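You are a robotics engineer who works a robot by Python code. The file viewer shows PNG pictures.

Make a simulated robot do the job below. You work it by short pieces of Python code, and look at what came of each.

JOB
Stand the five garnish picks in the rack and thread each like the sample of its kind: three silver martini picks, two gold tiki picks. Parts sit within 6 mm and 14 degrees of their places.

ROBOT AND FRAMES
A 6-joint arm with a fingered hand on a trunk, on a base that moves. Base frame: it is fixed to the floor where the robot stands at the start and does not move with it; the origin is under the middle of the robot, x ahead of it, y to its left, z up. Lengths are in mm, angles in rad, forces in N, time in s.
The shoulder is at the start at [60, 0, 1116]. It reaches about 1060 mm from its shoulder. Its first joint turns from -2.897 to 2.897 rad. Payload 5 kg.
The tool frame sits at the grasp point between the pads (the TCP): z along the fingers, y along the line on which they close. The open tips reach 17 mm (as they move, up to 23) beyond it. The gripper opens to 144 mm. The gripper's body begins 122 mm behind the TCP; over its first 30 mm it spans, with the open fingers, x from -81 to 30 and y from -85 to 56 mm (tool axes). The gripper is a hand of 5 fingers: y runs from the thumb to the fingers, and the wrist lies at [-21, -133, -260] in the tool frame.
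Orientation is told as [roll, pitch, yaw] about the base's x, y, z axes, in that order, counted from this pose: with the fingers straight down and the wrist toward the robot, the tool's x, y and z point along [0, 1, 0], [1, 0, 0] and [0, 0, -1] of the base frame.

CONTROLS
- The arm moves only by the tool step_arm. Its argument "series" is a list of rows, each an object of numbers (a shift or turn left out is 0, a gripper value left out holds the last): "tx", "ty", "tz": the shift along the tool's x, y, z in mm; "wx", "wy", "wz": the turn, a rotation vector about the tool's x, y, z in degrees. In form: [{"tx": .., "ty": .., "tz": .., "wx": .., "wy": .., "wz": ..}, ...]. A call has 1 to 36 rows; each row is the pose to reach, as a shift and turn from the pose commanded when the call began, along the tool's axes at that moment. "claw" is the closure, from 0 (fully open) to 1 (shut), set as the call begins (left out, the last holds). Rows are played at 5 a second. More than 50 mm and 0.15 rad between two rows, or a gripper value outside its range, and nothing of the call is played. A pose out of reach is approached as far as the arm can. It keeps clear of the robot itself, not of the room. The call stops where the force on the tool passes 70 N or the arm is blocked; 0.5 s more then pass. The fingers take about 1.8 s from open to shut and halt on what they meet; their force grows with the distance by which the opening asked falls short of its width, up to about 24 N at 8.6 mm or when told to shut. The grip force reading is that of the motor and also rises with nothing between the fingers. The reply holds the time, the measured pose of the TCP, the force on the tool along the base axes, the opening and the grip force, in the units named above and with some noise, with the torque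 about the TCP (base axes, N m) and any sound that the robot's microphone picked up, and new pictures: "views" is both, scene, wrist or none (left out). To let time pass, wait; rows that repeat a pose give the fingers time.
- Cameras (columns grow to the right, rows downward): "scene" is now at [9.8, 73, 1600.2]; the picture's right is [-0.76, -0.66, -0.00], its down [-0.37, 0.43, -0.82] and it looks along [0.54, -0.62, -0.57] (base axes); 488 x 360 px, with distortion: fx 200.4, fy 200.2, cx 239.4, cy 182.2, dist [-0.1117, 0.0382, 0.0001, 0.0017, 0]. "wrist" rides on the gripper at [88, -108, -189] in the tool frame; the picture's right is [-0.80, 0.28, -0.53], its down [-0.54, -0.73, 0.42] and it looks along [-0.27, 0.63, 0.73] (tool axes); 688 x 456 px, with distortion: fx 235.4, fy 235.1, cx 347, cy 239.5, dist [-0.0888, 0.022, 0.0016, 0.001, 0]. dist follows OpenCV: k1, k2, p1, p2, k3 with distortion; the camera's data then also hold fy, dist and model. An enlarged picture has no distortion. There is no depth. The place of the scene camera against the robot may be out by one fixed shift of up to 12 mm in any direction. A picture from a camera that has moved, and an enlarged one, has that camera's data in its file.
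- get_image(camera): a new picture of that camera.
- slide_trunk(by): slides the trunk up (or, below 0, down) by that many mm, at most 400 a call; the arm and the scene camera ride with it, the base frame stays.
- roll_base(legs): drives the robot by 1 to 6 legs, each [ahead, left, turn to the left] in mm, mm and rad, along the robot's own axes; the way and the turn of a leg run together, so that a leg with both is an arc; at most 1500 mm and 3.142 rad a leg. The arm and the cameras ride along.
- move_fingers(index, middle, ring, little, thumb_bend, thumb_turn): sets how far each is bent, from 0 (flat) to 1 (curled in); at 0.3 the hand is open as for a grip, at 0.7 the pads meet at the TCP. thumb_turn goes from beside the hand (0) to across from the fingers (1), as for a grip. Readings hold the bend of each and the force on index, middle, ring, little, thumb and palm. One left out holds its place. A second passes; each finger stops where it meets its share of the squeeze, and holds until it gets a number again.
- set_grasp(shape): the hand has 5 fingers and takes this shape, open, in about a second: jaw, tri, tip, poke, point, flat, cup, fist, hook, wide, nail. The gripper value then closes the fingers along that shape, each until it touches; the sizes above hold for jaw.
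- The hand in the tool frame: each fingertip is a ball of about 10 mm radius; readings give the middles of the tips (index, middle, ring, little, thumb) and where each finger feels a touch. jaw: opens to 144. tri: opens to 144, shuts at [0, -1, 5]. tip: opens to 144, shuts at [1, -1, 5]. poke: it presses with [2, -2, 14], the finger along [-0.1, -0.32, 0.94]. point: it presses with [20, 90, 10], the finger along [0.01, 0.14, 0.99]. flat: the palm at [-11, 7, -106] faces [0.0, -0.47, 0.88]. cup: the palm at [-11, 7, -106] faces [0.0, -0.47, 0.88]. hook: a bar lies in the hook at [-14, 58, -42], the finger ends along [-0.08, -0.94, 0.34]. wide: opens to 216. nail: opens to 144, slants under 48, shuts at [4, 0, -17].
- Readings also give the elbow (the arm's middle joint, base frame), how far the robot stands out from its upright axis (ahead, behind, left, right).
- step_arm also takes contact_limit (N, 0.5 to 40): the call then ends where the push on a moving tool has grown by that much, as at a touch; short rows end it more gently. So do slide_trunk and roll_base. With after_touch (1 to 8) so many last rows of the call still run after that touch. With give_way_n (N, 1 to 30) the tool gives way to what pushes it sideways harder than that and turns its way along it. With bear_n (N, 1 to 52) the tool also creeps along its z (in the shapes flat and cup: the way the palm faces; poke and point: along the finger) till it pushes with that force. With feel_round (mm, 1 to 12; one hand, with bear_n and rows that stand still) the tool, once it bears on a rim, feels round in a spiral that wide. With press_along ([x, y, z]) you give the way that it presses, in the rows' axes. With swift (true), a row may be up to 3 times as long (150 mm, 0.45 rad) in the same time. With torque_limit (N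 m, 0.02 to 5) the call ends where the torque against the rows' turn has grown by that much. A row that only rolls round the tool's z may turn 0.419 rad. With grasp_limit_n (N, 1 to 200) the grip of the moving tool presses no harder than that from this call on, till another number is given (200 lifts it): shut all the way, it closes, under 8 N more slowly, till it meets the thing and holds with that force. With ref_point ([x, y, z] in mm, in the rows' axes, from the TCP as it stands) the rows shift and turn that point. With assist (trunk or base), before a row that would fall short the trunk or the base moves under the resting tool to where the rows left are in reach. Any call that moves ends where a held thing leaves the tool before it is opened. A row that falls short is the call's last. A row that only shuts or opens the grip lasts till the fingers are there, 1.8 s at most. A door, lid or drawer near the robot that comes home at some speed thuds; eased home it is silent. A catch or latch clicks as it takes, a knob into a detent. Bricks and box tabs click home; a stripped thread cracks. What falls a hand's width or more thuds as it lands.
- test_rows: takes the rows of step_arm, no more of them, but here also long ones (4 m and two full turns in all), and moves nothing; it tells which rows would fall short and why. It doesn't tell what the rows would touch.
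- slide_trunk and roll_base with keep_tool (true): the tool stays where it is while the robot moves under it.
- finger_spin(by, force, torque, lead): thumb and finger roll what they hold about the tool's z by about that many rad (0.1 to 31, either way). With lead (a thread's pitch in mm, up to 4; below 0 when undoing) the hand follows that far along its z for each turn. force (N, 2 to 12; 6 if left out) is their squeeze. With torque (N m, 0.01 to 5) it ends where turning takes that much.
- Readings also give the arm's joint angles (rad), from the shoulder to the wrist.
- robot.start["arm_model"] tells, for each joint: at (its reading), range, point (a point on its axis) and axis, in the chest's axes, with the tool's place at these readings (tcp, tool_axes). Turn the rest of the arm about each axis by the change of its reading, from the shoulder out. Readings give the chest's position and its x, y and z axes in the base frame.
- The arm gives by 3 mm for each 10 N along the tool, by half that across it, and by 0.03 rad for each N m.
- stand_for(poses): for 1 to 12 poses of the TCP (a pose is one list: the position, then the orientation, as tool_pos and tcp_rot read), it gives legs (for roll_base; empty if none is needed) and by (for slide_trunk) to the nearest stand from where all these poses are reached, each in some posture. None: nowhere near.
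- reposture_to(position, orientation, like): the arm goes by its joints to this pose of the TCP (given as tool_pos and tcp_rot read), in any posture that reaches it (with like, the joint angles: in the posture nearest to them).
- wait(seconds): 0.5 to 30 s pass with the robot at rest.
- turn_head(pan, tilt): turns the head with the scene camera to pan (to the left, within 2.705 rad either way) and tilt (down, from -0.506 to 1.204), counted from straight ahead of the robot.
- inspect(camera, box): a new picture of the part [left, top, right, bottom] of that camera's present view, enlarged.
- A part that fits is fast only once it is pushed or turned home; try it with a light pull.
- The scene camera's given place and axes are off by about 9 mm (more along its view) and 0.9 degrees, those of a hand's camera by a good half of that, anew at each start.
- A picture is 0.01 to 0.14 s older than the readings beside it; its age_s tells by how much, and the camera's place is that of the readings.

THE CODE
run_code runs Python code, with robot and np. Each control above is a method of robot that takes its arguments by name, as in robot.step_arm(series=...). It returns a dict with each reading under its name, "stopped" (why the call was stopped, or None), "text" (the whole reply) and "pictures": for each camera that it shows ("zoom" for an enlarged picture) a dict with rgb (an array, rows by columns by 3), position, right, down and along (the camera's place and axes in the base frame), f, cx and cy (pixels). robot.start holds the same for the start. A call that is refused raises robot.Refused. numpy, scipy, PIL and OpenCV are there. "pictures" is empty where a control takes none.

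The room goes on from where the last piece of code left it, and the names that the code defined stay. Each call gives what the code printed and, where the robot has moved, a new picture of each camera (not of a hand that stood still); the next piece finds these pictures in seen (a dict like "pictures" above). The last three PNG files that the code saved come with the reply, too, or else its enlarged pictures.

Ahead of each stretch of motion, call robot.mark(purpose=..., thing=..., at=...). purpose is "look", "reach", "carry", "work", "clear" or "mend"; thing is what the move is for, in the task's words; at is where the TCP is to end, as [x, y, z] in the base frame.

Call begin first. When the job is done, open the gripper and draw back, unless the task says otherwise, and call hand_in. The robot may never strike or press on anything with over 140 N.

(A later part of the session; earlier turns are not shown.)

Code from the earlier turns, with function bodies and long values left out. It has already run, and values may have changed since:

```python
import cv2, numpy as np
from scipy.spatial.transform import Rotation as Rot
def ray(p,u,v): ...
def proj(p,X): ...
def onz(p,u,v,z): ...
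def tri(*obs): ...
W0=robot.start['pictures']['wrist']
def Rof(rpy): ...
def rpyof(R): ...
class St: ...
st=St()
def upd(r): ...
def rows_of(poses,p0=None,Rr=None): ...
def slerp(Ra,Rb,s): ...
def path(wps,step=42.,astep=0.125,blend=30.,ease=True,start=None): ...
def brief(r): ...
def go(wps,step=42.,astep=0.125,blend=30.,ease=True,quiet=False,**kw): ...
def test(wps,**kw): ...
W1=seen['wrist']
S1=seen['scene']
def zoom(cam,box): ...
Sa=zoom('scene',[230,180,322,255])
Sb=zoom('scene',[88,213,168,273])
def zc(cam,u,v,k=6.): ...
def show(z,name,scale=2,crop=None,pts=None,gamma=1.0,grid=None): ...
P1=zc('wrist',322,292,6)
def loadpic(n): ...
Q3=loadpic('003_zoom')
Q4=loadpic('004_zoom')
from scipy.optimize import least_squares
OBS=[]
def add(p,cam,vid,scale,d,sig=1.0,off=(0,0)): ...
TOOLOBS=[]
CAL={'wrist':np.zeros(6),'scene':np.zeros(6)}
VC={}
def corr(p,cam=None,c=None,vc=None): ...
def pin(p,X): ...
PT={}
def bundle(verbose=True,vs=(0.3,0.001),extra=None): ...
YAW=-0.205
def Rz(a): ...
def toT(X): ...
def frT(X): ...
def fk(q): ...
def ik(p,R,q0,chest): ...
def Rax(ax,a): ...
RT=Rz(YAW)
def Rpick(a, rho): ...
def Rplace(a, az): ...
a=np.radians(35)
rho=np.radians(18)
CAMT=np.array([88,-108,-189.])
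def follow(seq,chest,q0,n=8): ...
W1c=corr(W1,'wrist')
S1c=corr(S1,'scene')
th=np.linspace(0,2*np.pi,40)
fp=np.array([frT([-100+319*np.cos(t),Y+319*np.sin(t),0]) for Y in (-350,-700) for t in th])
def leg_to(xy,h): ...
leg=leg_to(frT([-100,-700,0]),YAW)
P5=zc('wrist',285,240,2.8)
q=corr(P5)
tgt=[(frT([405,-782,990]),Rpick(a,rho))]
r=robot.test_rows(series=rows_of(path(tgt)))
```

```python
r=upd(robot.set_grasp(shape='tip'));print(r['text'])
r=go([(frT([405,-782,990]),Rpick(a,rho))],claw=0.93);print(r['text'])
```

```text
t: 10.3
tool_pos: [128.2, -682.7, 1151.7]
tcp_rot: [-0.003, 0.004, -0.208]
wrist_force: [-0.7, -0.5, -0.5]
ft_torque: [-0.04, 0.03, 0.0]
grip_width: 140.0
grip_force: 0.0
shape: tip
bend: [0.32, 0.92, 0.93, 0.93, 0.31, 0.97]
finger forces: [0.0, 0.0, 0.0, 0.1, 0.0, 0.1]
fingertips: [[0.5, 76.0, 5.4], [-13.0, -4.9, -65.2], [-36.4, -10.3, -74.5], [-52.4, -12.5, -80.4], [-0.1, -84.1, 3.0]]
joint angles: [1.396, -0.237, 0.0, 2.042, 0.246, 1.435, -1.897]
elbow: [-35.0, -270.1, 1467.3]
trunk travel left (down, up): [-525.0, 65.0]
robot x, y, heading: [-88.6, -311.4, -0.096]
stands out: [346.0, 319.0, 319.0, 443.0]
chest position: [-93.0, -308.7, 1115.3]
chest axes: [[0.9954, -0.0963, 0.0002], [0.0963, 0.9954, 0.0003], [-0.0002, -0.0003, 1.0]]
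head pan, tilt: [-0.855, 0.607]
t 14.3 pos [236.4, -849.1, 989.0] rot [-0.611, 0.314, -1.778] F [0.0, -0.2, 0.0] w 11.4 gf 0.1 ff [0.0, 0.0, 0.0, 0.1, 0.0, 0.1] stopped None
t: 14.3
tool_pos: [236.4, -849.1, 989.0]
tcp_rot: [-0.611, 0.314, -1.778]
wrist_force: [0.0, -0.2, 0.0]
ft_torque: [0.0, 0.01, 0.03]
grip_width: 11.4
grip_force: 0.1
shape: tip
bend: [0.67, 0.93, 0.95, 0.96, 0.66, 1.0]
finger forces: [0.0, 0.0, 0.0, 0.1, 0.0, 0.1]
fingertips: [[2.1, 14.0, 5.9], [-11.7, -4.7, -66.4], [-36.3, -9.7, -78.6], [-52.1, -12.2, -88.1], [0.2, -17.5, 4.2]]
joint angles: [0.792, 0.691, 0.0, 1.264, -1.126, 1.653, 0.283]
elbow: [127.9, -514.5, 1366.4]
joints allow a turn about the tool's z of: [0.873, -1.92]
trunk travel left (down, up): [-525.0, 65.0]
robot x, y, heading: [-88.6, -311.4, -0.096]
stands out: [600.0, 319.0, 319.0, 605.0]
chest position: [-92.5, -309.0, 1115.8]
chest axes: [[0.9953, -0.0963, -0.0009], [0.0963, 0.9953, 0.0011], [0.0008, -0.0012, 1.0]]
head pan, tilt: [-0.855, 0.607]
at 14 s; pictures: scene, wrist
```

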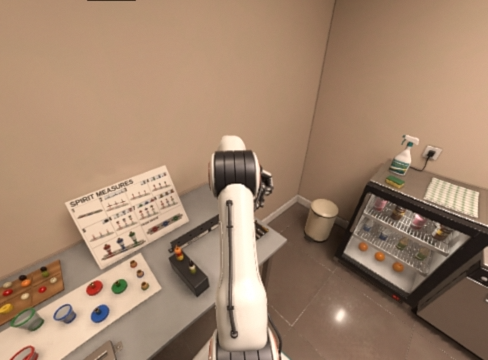

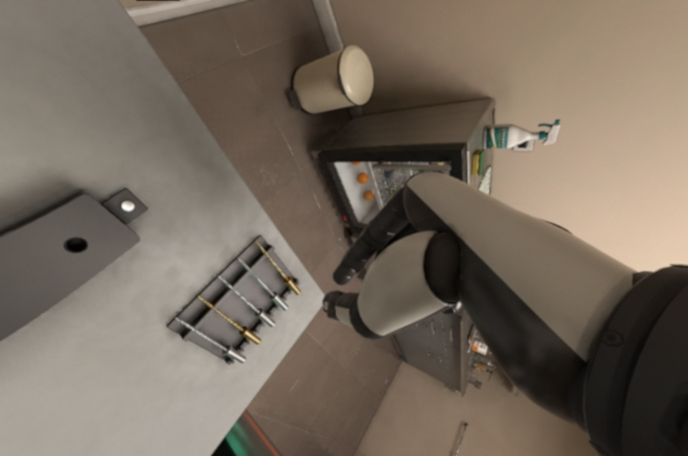

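```python
P6=zc('wrist',238,300,3.4)
P7=zc('wrist',95,222,4.5)
P8=zc('wrist',335,290,6)
show(P6,'a',2,grid=50);show(P7,'b',2,grid=50,gamma=0.8)
q=corr(P8);ft=np.array(st.r['fingertips'])
show(P8,'c',2,grid=50,gamma=0.6,pts=[pin(q,st.p+st.R@ft[i]) for i in (0,4)])
```

```text
at 14 s; pictures: a.png, b.png, c.png
```

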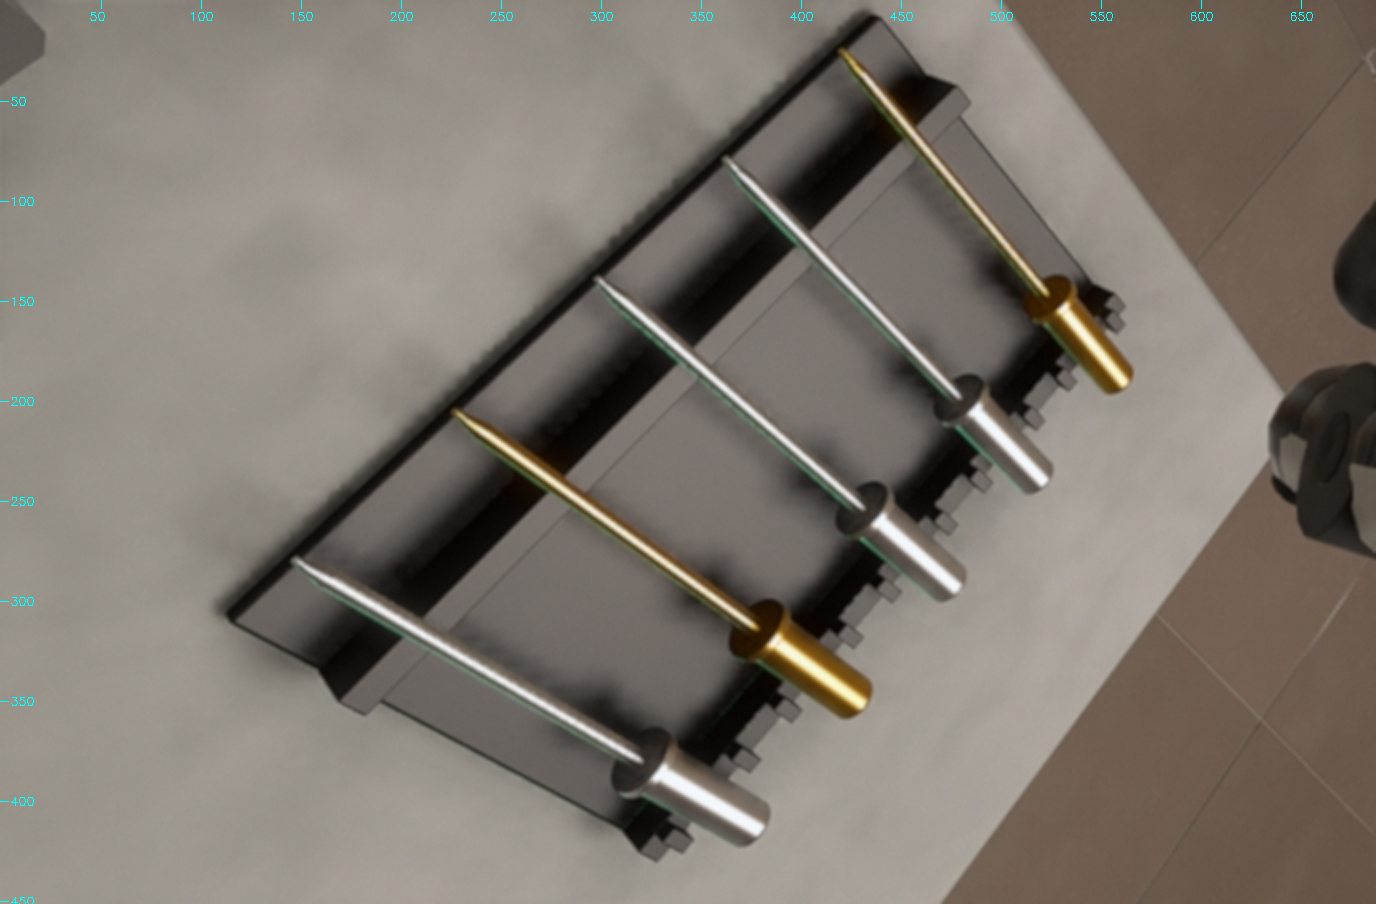

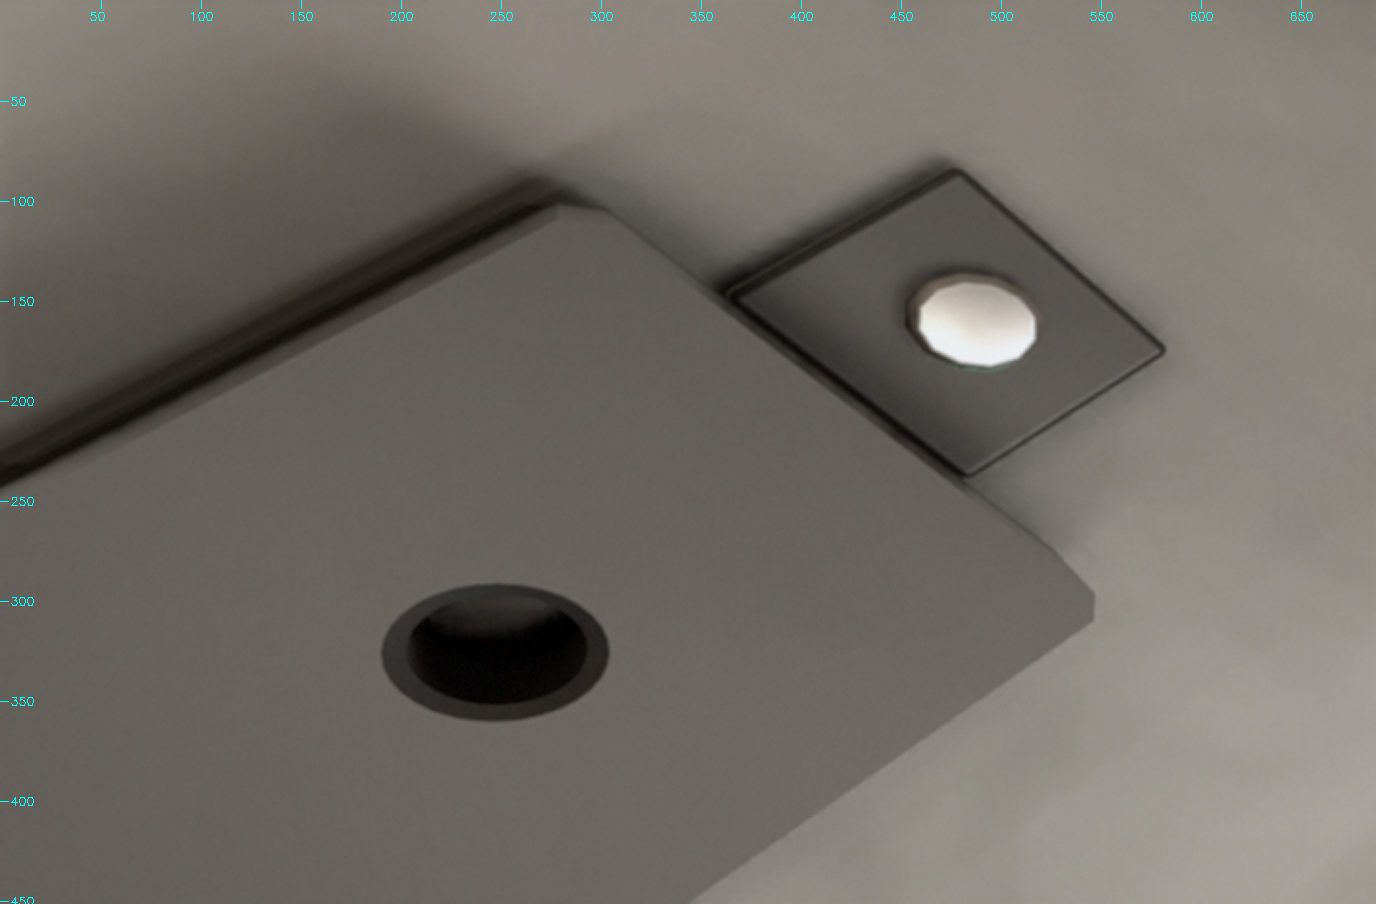

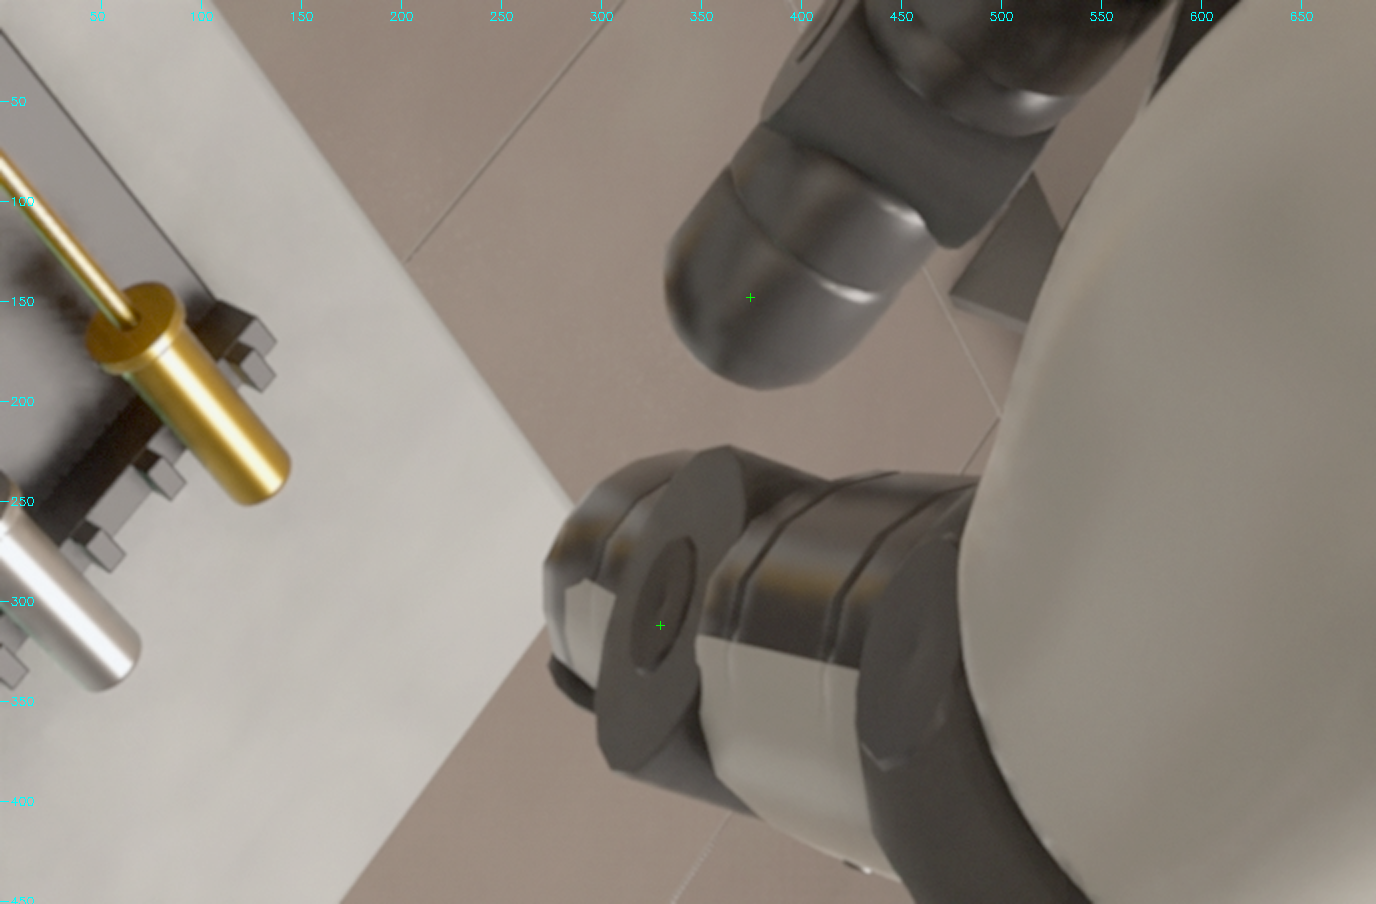

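```python
add(P1,'wrist','w1',2,dict(c1=(449,385),c2=(573,461),c3=(695,535),c4=(813,607),c5=(929,677)),1.0)
add(P6,'wrist','w3',2,dict(tip1=(292,558),tip2=(453,410),tip3=(594,277),tip4=(723,157),tip5=(839,49),c1=(646,763),c2=(761,631),c3=(866,511),c4=(963,401),c5=(1051,300),trayFL=(232,620)),1.0)
add(P7,'wrist','w3',2,dict(h5=(495,652),scrR=(977,324)),1.5)
TOOLOBS.append((P8,P8['tool'],ft[0].copy(),764/2,288/2,0.8))
bundle(vs=(0.5,0.0015))
for n in sorted(PT):
    if n[0] in 'ht' or n[:3]=='scr' or n in('c1','c2','c3','c4','c5'): print(n,toT(PT[n]))
def cv(p,vid=None): return corr(p,p['cam'],vc=VC.get(vid))
q=cv(P7,'w3');A=onz(q,381/2,652/2,PT['h5'][2]);B=onz(q,609/2,652/2,PT['h5'][2]);print('outer',np.linalg.norm(A-B))
A=onz(q,407/2,648/2,PT['h5'][2]-1.5);B=onz(q,588/2,648/2,PT['h5'][2]-1.5);print('inner',np.linalg.norm(A-B))
q=cv(P1,'w1')
for i,(U,V) in enumerate([(372,541),(503,615),(630,690),(753,761),(875,832)]): print('end',toT(onz(q,U/2,V/2,PT[f'c{i+1}'][2])))
def width(q,X,uv1,uv2):
    o,d1=ray(q,*uv1);o,d2=ray(q,*uv2);return np.linalg.norm(np.cross(d1,d2))*np.linalg.norm(X-o)
q=cv(P8,'w3')
print('handle',width(q,PT['c5']-frT([12,0,0]),(165/2,420/2),(230/2,368/2)),'collar',width(q,PT['c5'],(94/2,363/2),(173/2,290/2)),'shaft',width(q,PT['c5']+frT([15,0,0]),(50/2,247/2),(70/2,230/2)))
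```

```text
wrist [ 3.97  0.11 -5.89] [-0.18 -0.02 -0.27] sd [0.9  1.1  2.01] [0.19 0.13 0.21]
scene [ 2.64 15.17 -5.51] [0.18 0.49 0.17] sd [4.17 3.63 4.01] [0.21 0.25 0.24]
rms 0.45136484951164957
   ('tool', '[-15.7  81.9   5.7]', array([0.67, 0.53]))
   ('tool', '[ 9.7 81.4  4.2]', array([ 0.47, -0.17]))
   ('tool', '[ 2.1 14.   5.9]', array([-0.25, -0.19]))
s1 [-0.03  0.02 -0.02] [-0.   -0.   -0.01]
w0 [ 0.19 -0.09  0.1 ] [-0.08 -0.01  0.06]
w1 [-0.24 -0.01  0.1 ] [ 0.03  0.   -0.03]
w3 [ 0.07  0.07 -0.18] [ 0.   -0.03 -0.04]
c1 [ 368.82 -663.42  875.51]
c2 [ 368.23 -691.48  875.31]
c3 [ 367.69 -719.6   875.32]
c4 [ 367.05 -747.7   875.35]
c5 [ 366.54 -775.82  875.37]
h1 [ 555.42 -432.15  882.96]
h2 [ 554.11 -492.46  883.23]
h3 [ 553.55 -552.32  882.73]
h4 [ 553.35 -612.82  881.54]
h5 [ 551.62 -672.9   882.42]
scrL [ 556.3  -390.06  863.02]
scrR [ 550.53 -715.17  863.4 ]
tikiTip [ 437.02 -382.11 1021.01]
tip1 [ 447.61 -664.78  872.92]
tip2 [ 447.65 -693.07  874.32]
tip3 [ 447.15 -721.18  874.05]
tip4 [ 446.63 -749.37  874.06]
tip5 [ 446.12 -777.5   874.08]
trayFL [ 440.57 -651.22  860.78]
outer 12.015304964183288
inner 9.603126907354996
end [ 335.98 -663.23  875.51]
end [ 335.92 -691.17  875.31]
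end [ 335.24 -719.25  875.32]
end [ 334.83 -747.09  875.35]
end [ 334.32 -775.52  875.37]
handle 9.70735531139368 collar 12.247613385172812 shaft 2.900285747028886
at 14 s; pictures: none, as the robot has not moved
```

```python
leg=leg_to(frT([-100,-700,0]),YAW);print(leg)
r=upd(robot.roll_base(legs=[leg],keep_tool=True));print(r['text'])
if 'cut short' not in r['text']:
    r=upd(robot.slide_trunk(by=-250,keep_tool=True));print(r['text'])
```

```text
[-97.1212069659494, -372.53373259952144, -0.10899999999999999]
t: 22.5
tool_pos: [238.7, -840.6, 990.0]
tcp_rot: [-0.613, 0.311, -1.772]
wrist_force: [0.3, 0.1, -0.7]
ft_torque: [-0.01, -0.02, -0.01]
grip_width: 11.4
grip_force: 0.0
shape: tip
bend: [0.67, 0.93, 0.95, 0.96, 0.66, 1.0]
finger forces: [0.0, 0.1, 0.0, 0.1, 0.1, 0.0]
fingertips: [[2.1, 14.0, 5.9], [-11.7, -4.7, -66.4], [-36.1, -9.8, -77.7], [-52.1, -12.2, -88.1], [0.2, -17.5, 4.2]]
joint angles: [0.045, 0.494, 0.0, 1.578, -1.021, 1.911, 0.721]
elbow: [11.7, -717.1, 1406.9]
trunk travel left (down, up): [-525.0, 65.0]
robot x, y, heading: [-241.7, -656.7, -0.198]
stands out: [722.0, 319.0, 319.0, 319.0]
chest position: [-243.4, -655.4, 1114.8]
chest axes: [[0.9794, -0.2019, -0.0012], [0.2019, 0.9794, -0.0003], [0.0012, 0.0, 1.0]]
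head pan, tilt: [-0.855, 0.607]
t: 26.1
tool_pos: [239.2, -840.8, 990.4]
tcp_rot: [-0.613, 0.311, -1.772]
wrist_force: [0.2, 0.4, -0.2]
ft_torque: [0.01, 0.02, 0.0]
grip_width: 11.4
grip_force: 0.1
shape: tip
bend: [0.67, 0.93, 0.95, 0.96, 0.66, 1.0]
finger forces: [0.1, 0.0, 0.1, 0.1, 0.0, 0.0]
fingertips: [[2.1, 14.0, 5.9], [-11.7, -4.7, -66.4], [-36.1, -9.8, -77.7], [-52.1, -12.2, -88.1], [0.2, -17.5, 4.2]]
joint angles: [0.045, 0.389, 0.0, 1.196, -1.602, 2.702, -0.019]
elbow: [-21.6, -708.7, 1214.1]
out of reach, approached as far as the arm can: row 1
trunk travel left (down, up): [-310.0, 280.0]
robot x, y, heading: [-241.6, -656.7, -0.198]
stands out: [723.0, 319.0, 319.0, 319.0]
chest position: [-243.5, -653.9, 900.9]
chest axes: [[0.9794, -0.2018, -0.0012], [0.2018, 0.9794, -0.0002], [0.0012, 0.0, 1.0]]
head pan, tilt: [-0.855, 0.607]
at 26 s; pictures: scene, wrist
```

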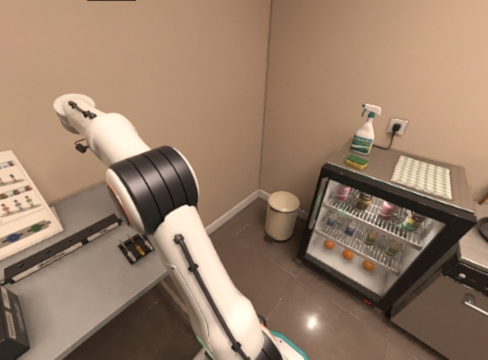

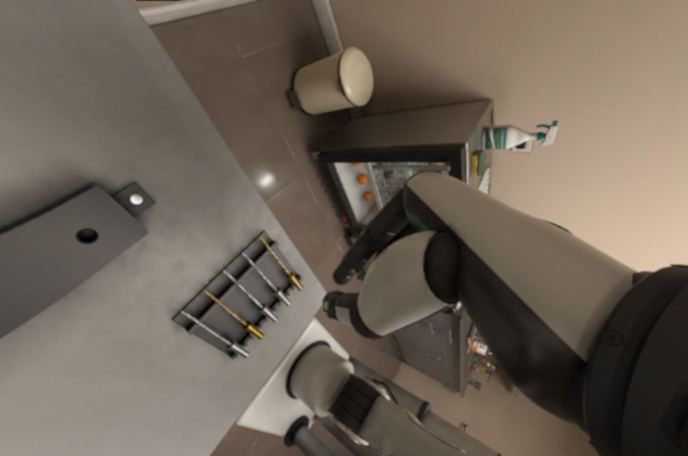

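```python
r=upd(robot.turn_head(pan=-0.05,tilt=0.65));S2=r['pictures']['scene'];print({a_:b for a_,b in S2.items() if a_!='rgb'});print(toT(S2['position']),toT(st.p))
q=corr(S2,'scene')
for n in ('h1','h5','c1','c5'): print(n,proj(q,PT[n]))
print(proj(q,st.p),proj(q,st.p+st.R@CAMT))
```

```text
{'position': array([-166.5, -517.5, 1381.2]), 'right': array([-0.25, -0.97,  0.  ]), 'down': array([-0.58,  0.15, -0.8 ]), 'along': array([ 0.77, -0.2 , -0.6 ]), 'f': 200.4, 'cx': 239.4, 'cy': 182.2, 'fy': 200.2, 'dist': array([-0.11,  0.04,  0.  ,  0.  ,  0.  ]), 'model': 'radial', 'age_s': 0.047}
[ -57.67 -540.56 1381.2 ] [ 405.33 -774.4   990.  ]
h1 [201.86 186.77]
h5 [262.5  185.42]
c1 [267.77 221.2 ]
c5 [301.11 220.03]
[304.   185.86] [274.39 124.27]
at 28 s; pictures: scene, wrist
```

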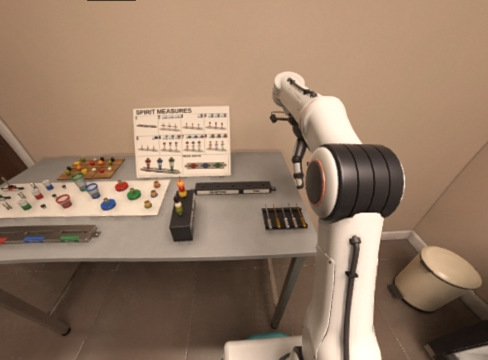

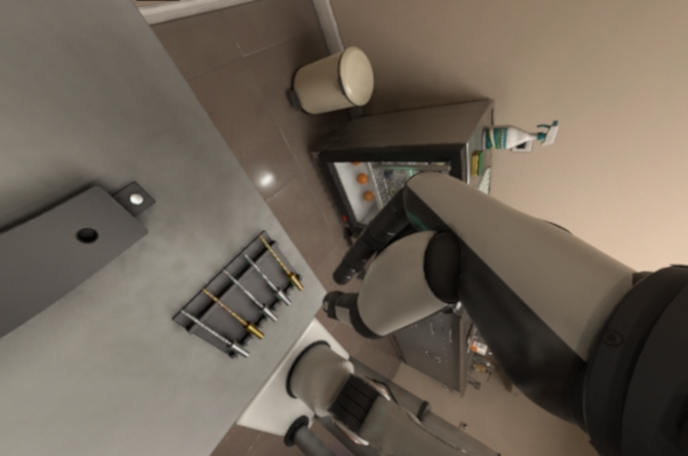

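```python
Sd=zc('scene',280,205,6);Se=zc('scene',212,185,5);Sf=zc('scene',290,150,4)
q=cv(Sd);ft=np.array(st.r['fingertips'])
show(Sd,'a',3,grid=50,gamma=0.8,pts=[pin(q,st.p+st.R@ft[i]) for i in (0,4)]);show(Se,'b',3,grid=50,gamma=0.8);show(Sf,'c',3,grid=50,gamma=0.7,pts=[pin(cv(Sf),st.p+st.R@x) for x in list(ft)+[CAMT]])
```

```text
at 28 s; pictures: a.png, b.png, c.png
```

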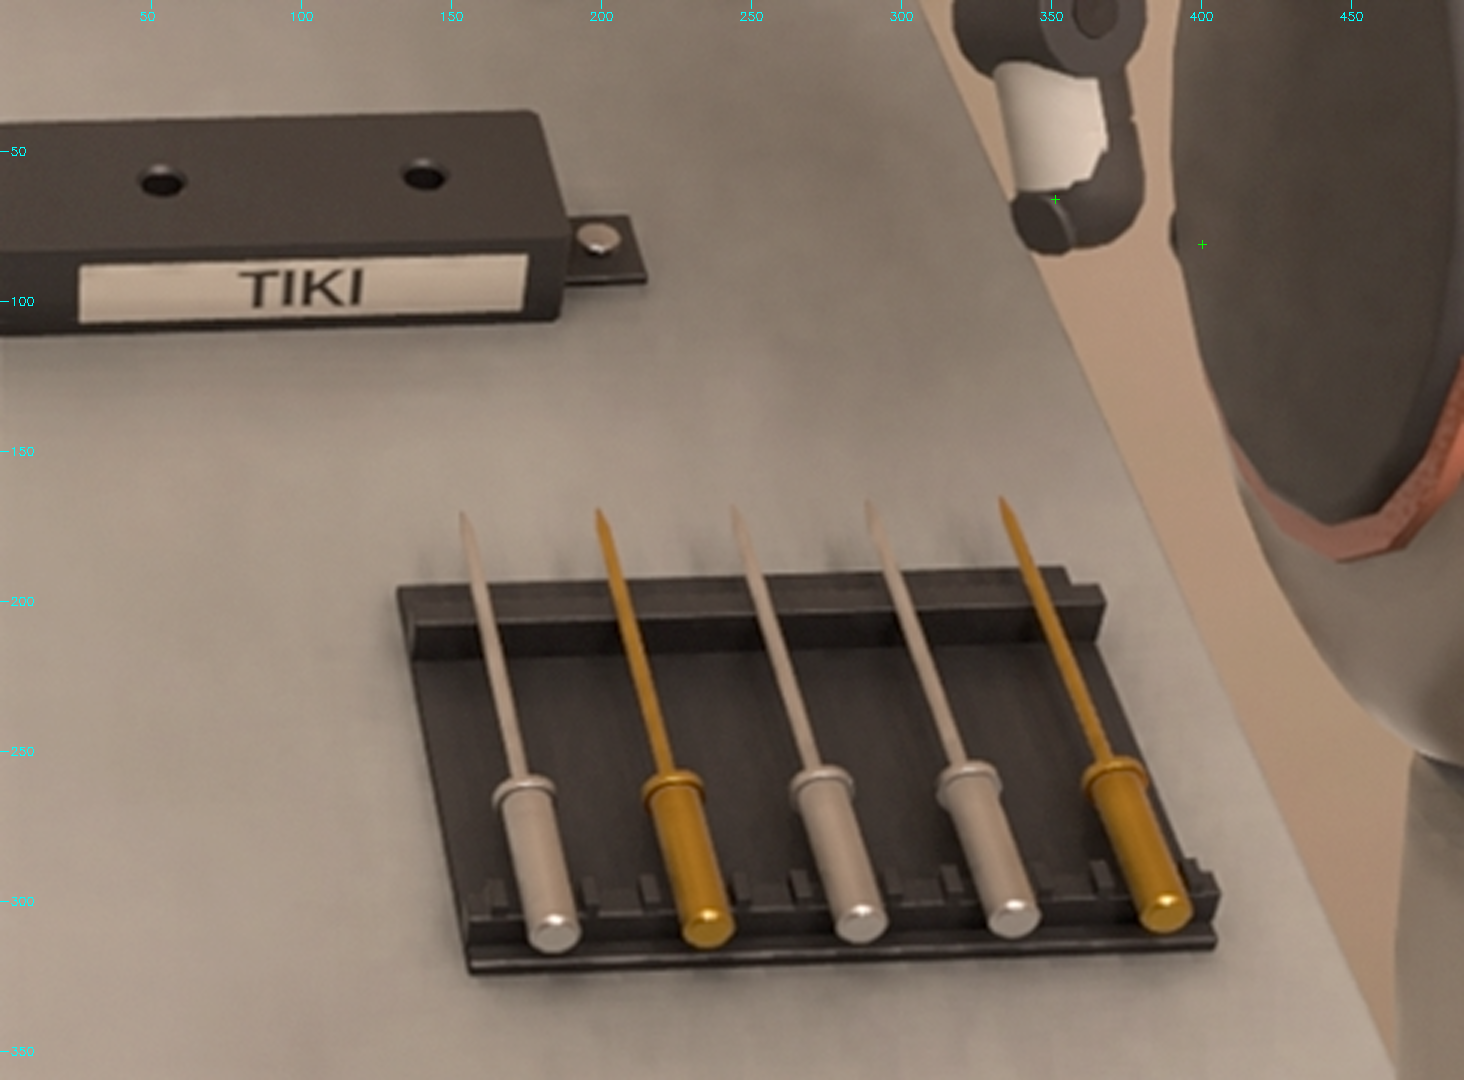

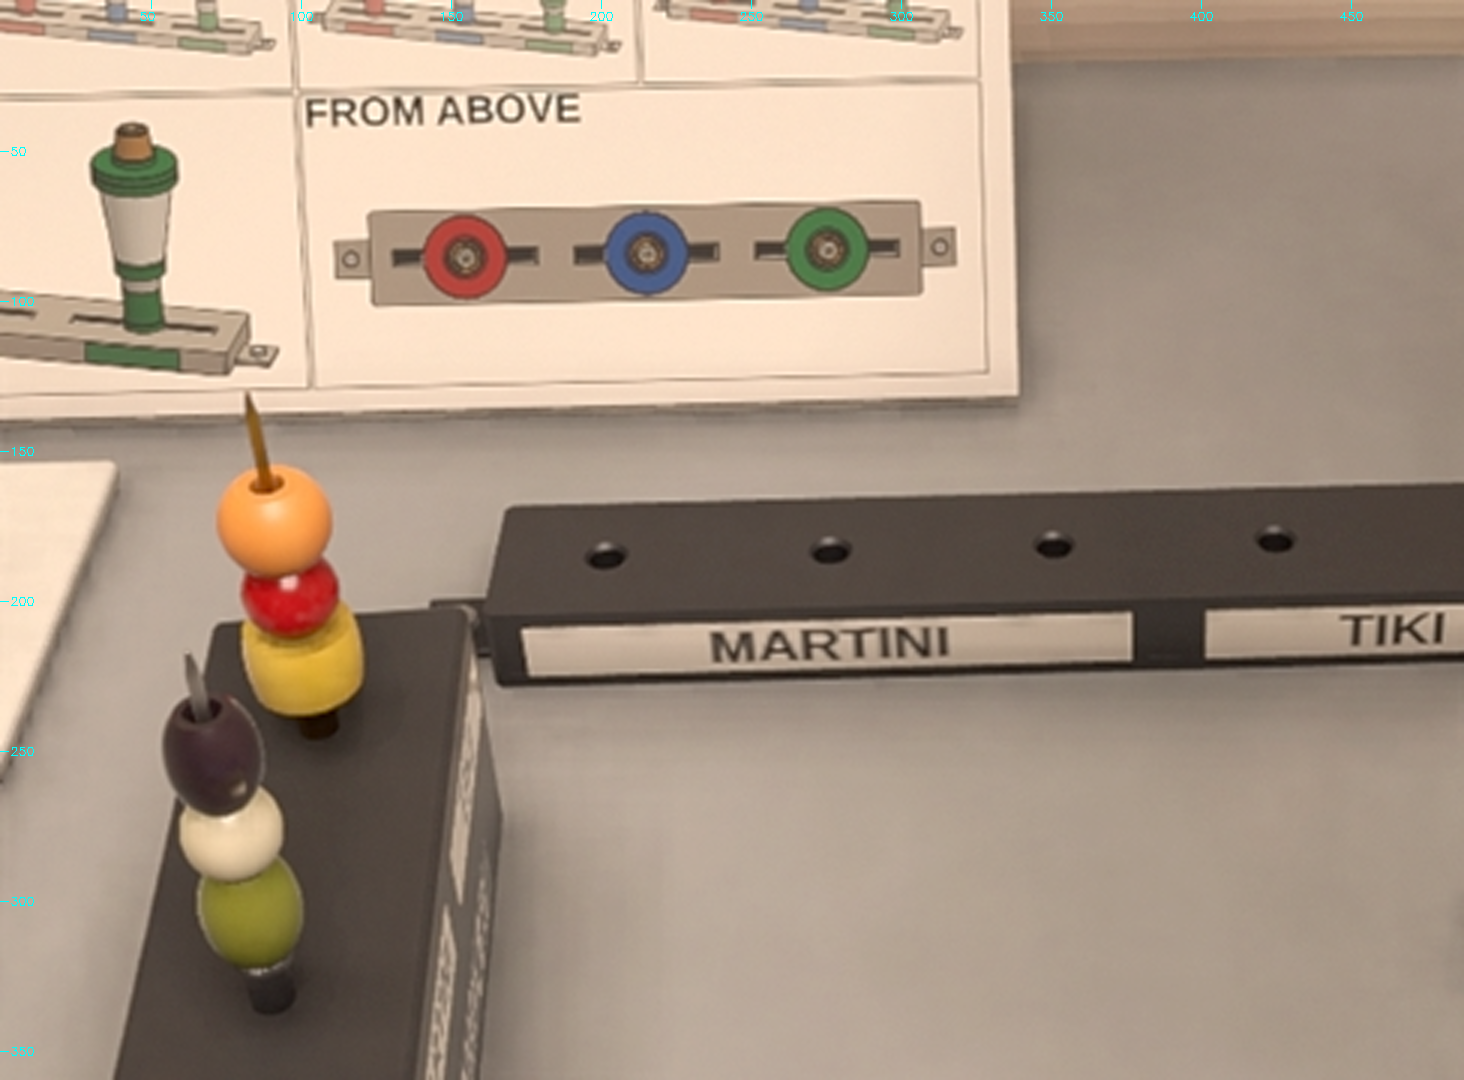

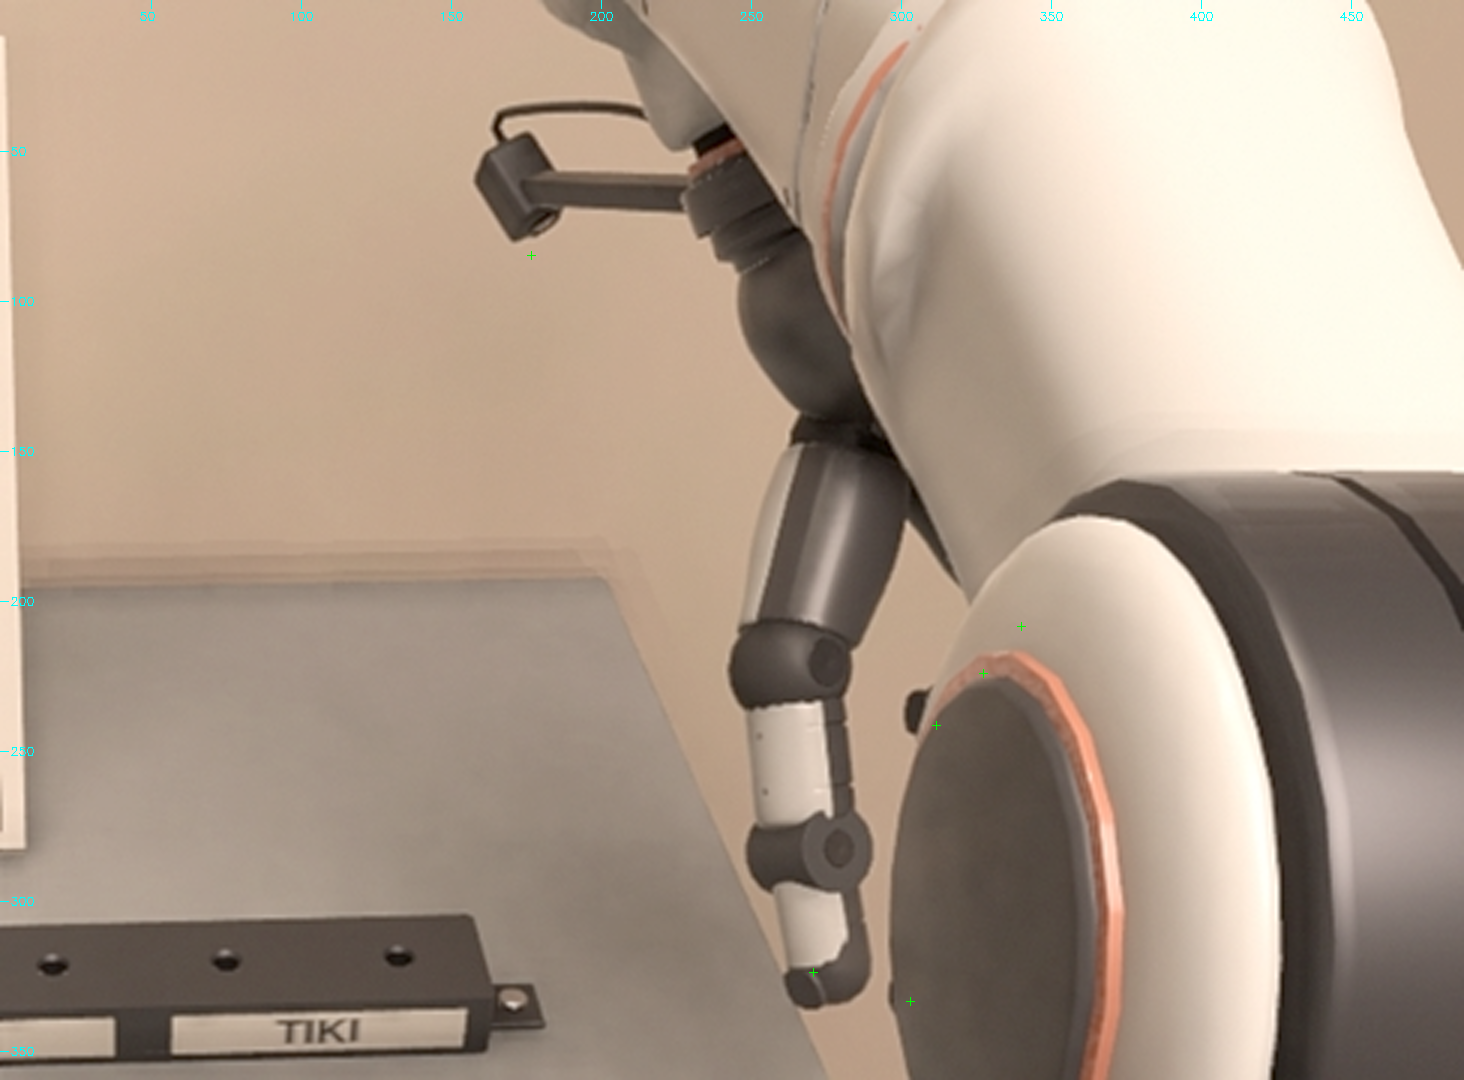

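```python
add(Sd,'scene','s2',3,dict(h4=(162,180),h5=(425,174),scrR=(599,236),lTa=(79,265),lTd=(80,322),lTb=(528,255),lTc=(523,309),tip1=(461,510),tip2=(598,507),tip3=(733,504),tip4=(868,500),tip5=(1001,496),c1=(524,795),c2=(673,792),c3=(822,787),c4=(969,782),c5=(1114,778),end1=(555,934),end2=(709,930),end3=(862,923),end4=(1015,918),end5=(1166,914),trayFL=(398,587)),0.7)
add(Se,'scene','s2',3,dict(h1=(606,555),h2=(831,550),h3=(1054,544),lMa=(521,628),lMd=(527,676),lMb=(1131,612),lMc=(1132,660),cRed=(465,257),cBlue=(646,253),cGreen=(827,249),cX1=(296,92),cX3=(311,386),cBR=(1018,394),tikiTip=(247,391),martTip=(188,653),matF=(113,463)),0.7)
for p_ in (Q3,Q4): p_['cam']='wrist'
for p_ in (Sa,Sb): p_['cam']='scene'
TOOLOBS=[t if len(t)>6 else t+('wrist',) for t in TOOLOBS]
TOOLOBS.append((Sd,Sd['tool'],np.array([0.2,-17.5,4.2]),1083/3,188/3,1.2,'scene'))
CAL['scene']=np.concatenate([CAL['scene'][:6],np.zeros(3)])
def corr(p,cam=None,c=None,vc=None):
    cam=cam or p.get('cam'); c=CAL[cam] if c is None else c
    M=np.array([p['right'],p['down'],p['along']],float).T
    U,_,Vt=np.linalg.svd(M);M=U@Vt
    M2=M@Rot.from_rotvec(c[3:6]).as_matrix(); pos=np.array(p['position'],float)+M@c[:3]
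    if len(c)>6: pos=pos+c[6:9]
    if vc is not None:
        M2=Rot.from_rotvec(vc[3:]).as_matrix()@M2; pos=pos+vc[:3]
    q=dict(p);q.update(position=pos,right=M2[:,0],down=M2[:,1],along=M2[:,2]);return q
def extra(P):
    e=[]
    for k in ('h','c','tip','end'):
        z=np.array([P[f'{k}{i}'][2] for i in range(1,6)]); e+=list((z-z.mean())/0.2)
    e+=[(P[f'c{i}'][2]-P[f'end{i}'][2])/0.6 for i in range(1,6)]
    e+=[(P['cRed'][2]-P['cGreen'][2])/0.2,(P['cBL'][2]-P['cBR'][2])/0.7,(P['scrL'][2]-P['scrR'][2])/0.3,(P['matN'][2]-P['matF'][2])/0.5]
    return np.array(e)
def bundle(verbose=True,vs=(0.5,0.0012),extra=extra):
    cnt={}
    for o in OBS: cnt.setdefault(o[3],set()).add(o[2])
    names=[n for n in cnt if len(cnt[n])>=2]
    obs=[o for o in OBS if o[3] in names]
    vids=sorted({o[2] for o in obs})
    X0=[PT[n] if n in PT else tri(*[(corr(o[0],o[1]),o[4],o[5]) for o in obs if o[3]==n])[0] for n in names]
    x0=np.concatenate([CAL['wrist'],CAL['scene'],np.ravel([VC.get(v,np.zeros(6)) for v in vids]),np.ravel(X0)])
    nv=len(vids); ni={n:i for i,n in enumerate(names)};K=15
    pics={}
    for o in obs: pics.setdefault(id(o[0]),[o[0],o[1],o[2],[]])[3].append(o)
    def res(x,full=False):
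        c={'wrist':x[:6],'scene':x[6:K]};V=x[K:K+6*nv].reshape(-1,6);X=x[K+6*nv:].reshape(-1,3)
        out=[];lab=[]
        for p,cam,vid,os_ in pics.values():
            q=corr(p,cam,c[cam],V[vids.index(vid)])
            d=X[[ni[o[3]] for o in os_]]-q['position'];z=d@q['along']
            uv=np.stack([q['cx']+q['f']*(d@q['right'])/z,q['cy']+q['f']*(d@q['down'])/z],1)
            e=(uv-np.array([[o[4],o[5]] for o in os_]))/np.array([o[6] for o in os_])[:,None]
            out.append(e.ravel())
            if full: lab+=[(vid,o[3],ee) for o,ee in zip(os_,e)]
        for p,T,Xt,u,v,s,cam in TOOLOBS:
            q=corr(p,cam,c[cam]);Xw=T[0]+T[1]@Xt
            e=(pin(q,Xw)-[u,v])/p['f']*((Xw-q['position'])@q['along'])/s; out.append(e)
            if full: lab.append(('tool',cam+str(Xt),e))
        out+=[x[:3]/[3,3,4],x[3:6]/0.006,x[6:9]/[5,5,7],x[9:12]/0.01,x[12:15]/6,(V[:,:3]/vs[0]).ravel(),(V[:,3:]/vs[1]).ravel()]
        if extra: out.append(extra({n:X[i] for n,i in ni.items()}))
        if full: return lab
        return np.concatenate(out)
    xs=np.concatenate([[1,1,1,.002,.002,.002]*2,[1,1,1],[1,1,1,.002,.002,.002]*nv,np.ones(3*len(names))])
    s=least_squares(res,x0,loss='soft_l1',f_scale=1.5,x_scale=xs,max_nfev=30)
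    x=s.x;CAL['wrist']=x[:6];CAL['scene']=x[6:K]
    for i,v in enumerate(vids): VC[v]=x[K+6*i:K+6+6*i]
    for n,i in ni.items(): PT[n]=x[K+6*nv+3*i:K+3+6*nv+3*i]
    sd=np.sqrt(np.diag(np.linalg.pinv(s.jac.T@s.jac)))
    print('wrist',x[:3],np.degrees(x[3:6]),'sd',sd[:3],np.degrees(sd[3:6]));print('scene',x[6:9],np.degrees(x[9:12]),x[12:15],'sd',sd[6:9],np.degrees(sd[9:12]))
    print('sd c5',sd[K+6*nv+3*ni['c5']:][:3],'sd h5',sd[K+6*nv+3*ni['h5']:][:3])
    lab=res(x,True);print('rms',np.sqrt(np.mean([l[2]**2 for l in lab])))
    for l in lab:
        if np.linalg.norm(l[2])>2.2 or l[0]=='tool': print('  ',l)
    if verbose:
        for v in vids: print(v,VC[v][:3],np.degrees(VC[v][3:]))
def plist():
    for k in ('h','c','tip','end'): print(k,*[toT(PT[f'{k}{i}']).round(1) for i in range(1,6)])
bundle();plist()
```

```text
wrist [ 4.4   0.26 -6.64] [-0.13 -0.13 -0.43] sd [0.8  0.92 1.34] [0.13 0.11 0.15]
scene [-3.28  8.61 -4.72] [0.18 0.54 0.08] [-7.97  2.42 -4.98] sd [2.94 5.08 4.35] [0.14 0.13 0.14]
sd c5 [0.77 0.72 1.06] sd h5 [1.04 0.94 1.3 ]
rms 0.4879595597161247
   ('w1', 'tip1', array([ 0.49, -3.58]))
   ('s1', 'blkNL', array([2.04, 1.08]))
   ('tool', 'wrist[-15.7  81.9   5.7]', array([0.71, 0.63]))
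   ('tool', 'wrist[ 9.7 81.4  4.2]', array([ 0.53, -0.11]))
   ('tool', 'wrist[ 2.1 14.   5.9]', array([-0.32, -0.31]))
   ('tool', 'scene[  0.2 -17.5   4.2]', array([-0.47, -0.33]))
s1 [ 0.04 -0.01  0.04] [-0.04 -0.01  0.05]
s2 [-0.18 -0.05 -0.11] [ 0.01  0.04 -0.1 ]
w0 [ 0.03 -0.1   0.07] [-0.05  0.    0.04]
w1 [0.04 0.   0.06] [ 0.03 -0.01 -0.02]
w3 [ 0.05  0.15 -0.06] [ 0.01 -0.01 -0.02]
h [ 555.  -430.8  882.5] [ 554.1 -491.2  882.5] [ 553.4 -551.2  882.5] [ 552.5 -611.6  882.5] [ 551.6 -671.9  882.5]
c [ 368.7 -662.8  876.1] [ 368.1 -690.9  876. ] [ 367.7 -719.2  876. ] [ 367.2 -747.3  876. ] [ 366.8 -775.3  876. ]
tip [ 447.9 -664.   874.5] [ 447.6 -692.4  874.6] [ 447.2 -720.5  874.6] [ 446.8 -748.7  874.6] [ 446.4 -776.8  874.6]
end [ 335.8 -662.6  875.9] [ 335.6 -690.6  875.9] [ 335.2 -718.7  875.9] [ 334.8 -746.7  875.9] [ 334.4 -774.8  875.9]
at 28 s; pictures: none, as the robot has not moved
```

```python
def unit(v): v=np.array(v,float); return v/np.linalg.norm(v)
NT=unit([2.0,23,1.7]); PINCH=np.array([1.2,-1.3,5.1])
def frame(e,n):
    e=unit(e);n=unit(n-e*(e@n));return np.array([e,n,np.cross(e,n)]).T
ET=np.array([np.cos(a),0,-np.sin(a)]);ET=unit(ET-NT*(ET@NT))
UP=np.array([0,0,1.])
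def grasp_pose(i,s=62.,rn=np.radians(12)):
    e=unit(PT[f'tip{i}']-PT[f'end{i}']);G=PT[f'end{i}']+e*s
    right=unit(np.cross(e,UP));n=right*np.cos(rn)-UP*np.sin(rn)
    R=frame(e,n)@frame(ET,NT).T
    return G-R@PINCH,R
def place_R(az,et=None):
    et=ET if et is None else et
    return frame(UP,RT@Rz(az)@np.array([0,-1.,0]))@frame(et,NT).T
chest=(np.array(st.r['chest position']),st.r['robot x, y, heading'][2])
AZ={1:0.55,2:0.25,3:0.0,4:0.0,5:0.0}
seq=[]
for i,h in ((5,5),(4,1),(3,2),(2,4),(1,3)):
    p,R=grasp_pose(i);seq.append((f'p{i}',p,R));seq.append((f'up{i}',p+[0,0,70],R))
    R2=place_R(AZ[h]);p2=PT[f'h{h}']+[0,0,41]-R2@PINCH
    seq.append((f'over{h}',p2+[0,0,40],R2));seq.append((f'h{h}',p2,R2))
follow(seq,chest,st.r['joint angles'])
p,R=grasp_pose(5);print(toT(p),'cam',toT(p+R@CAMT))
q=cv(Sd,'s2');print('rail',toT(onz(q,414/3,625/3,873)),toT(onz(q,1104/3,603/3,873)),'rail2',toT(onz(q,470/3,915/3,871)),'plate',toT(PT['trayFL']))
```

```text
p5       [-0.02  0.43  0.    1.46 -1.4   2.32  0.56] 0.0 elbow [ 138. -684. 1207.] wrist [ 539. -674. 1115.] 
up5      [-0.02  0.4   0.    1.34 -1.63  2.59  0.27] 0.0 elbow [ 128. -684. 1213.] wrist [ 539. -674. 1185.] 
over5    [-0.41 -0.01  0.    2.06 -1.59  1.29  2.72] 0.0 elbow [ -12. -674. 1256.] wrist [ 337. -519. 1102.] 
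h5       [-0.41  0.04  0.    2.11 -1.62  1.25  2.84] 0.0 elbow [   4. -667. 1253.] wrist [ 337. -519. 1062.] 
p4       [-0.07  0.43  0.    1.46 -1.4   2.36  0.57] 0.0 elbow [ 139. -675. 1206.] wrist [ 540. -646. 1115.] 
up4      [-0.07  0.4   0.    1.33 -1.66  2.65  0.26] 0.0 elbow [ 130. -676. 1212.] wrist [ 540. -646. 1185.] 
over1    [-0.68  0.04  0.    2.01 -1.57  1.    2.71] 0.0 elbow [  -4. -656. 1253.] wrist [ 293. -413. 1102.] 
h1       [-0.68  0.08  0.    2.06 -1.65  0.98  2.85] 0.0 elbow [   9. -645. 1250.] wrist [ 293. -413. 1062.] 
p3       [-0.11  0.44  0.    1.44 -1.41  2.41  0.58] 0.0 elbow [ 141. -666. 1205.] wrist [ 540. -617. 1115.] 
up3      [-0.11  0.41  0.    1.32 -1.7   2.73  0.24] 0.0 elbow [ 132. -667. 1210.] wrist [ 540. -617. 1185.] 
over2    [-0.68  0.1   0.    1.93 -1.58  1.32  2.7 ] 0.0 elbow [  12. -642. 1250.] wrist [ 309. -396. 1102.] 
h2       [-0.68  0.14  0.    1.98 -1.61  1.28  2.81] 0.0 elbow [  25. -632. 1246.] wrist [ 309. -396. 1062.] 
p2       [-0.16  0.45  0.    1.43 -1.42  2.46  0.58] 0.0 elbow [ 143. -657. 1202.] wrist [ 540. -589. 1115.] 
up2      [-0.16  0.42  0.    1.3  -1.75  2.82  0.2 ] 0.0 elbow [ 134. -658. 1208.] wrist [ 540. -589. 1185.] 
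over4    [-0.53  0.07  0.    1.97 -1.59  1.42  2.7 ] 0.0 elbow [   9. -657. 1252.] wrist [ 338. -459. 1102.] 
h4       [-0.53  0.11  0.    2.02 -1.61  1.38  2.82] 0.0 elbow [  23. -648. 1248.] wrist [ 338. -459. 1062.] 
p1       [-0.21  0.47  0.    1.4  -1.43  2.51  0.57] 0.0 elbow [ 146. -647. 1199.] wrist [ 540. -560. 1115.] 
up1      [-0.21  0.44  0.    1.27 -1.85  2.94  0.12] 0.0 elbow [ 138. -649. 1204.] wrist [ 540. -560. 1185.] LIMIT
over3    [-0.64  0.16  0.    1.86 -1.6   1.54  2.68] 0.0 elbow [  31. -632. 1245.] wrist [ 339. -399. 1102.] 
h3       [-0.64  0.2   0.    1.91 -1.6   1.5   2.79] 0.0 elbow [  43. -623. 1240.] wrist [ 339. -399. 1062.] 
[ 398.28 -777.78  879.84] cam [ 585.08 -689.21  991.16]
rail [ 417.32 -649.69  873.  ] [ 415.78 -789.54  873.  ] rail2 [ 344.79 -649.03  871.  ] plate [ 440.31 -650.42  861.25]
at 28 s; pictures: none, as the robot has not moved
```

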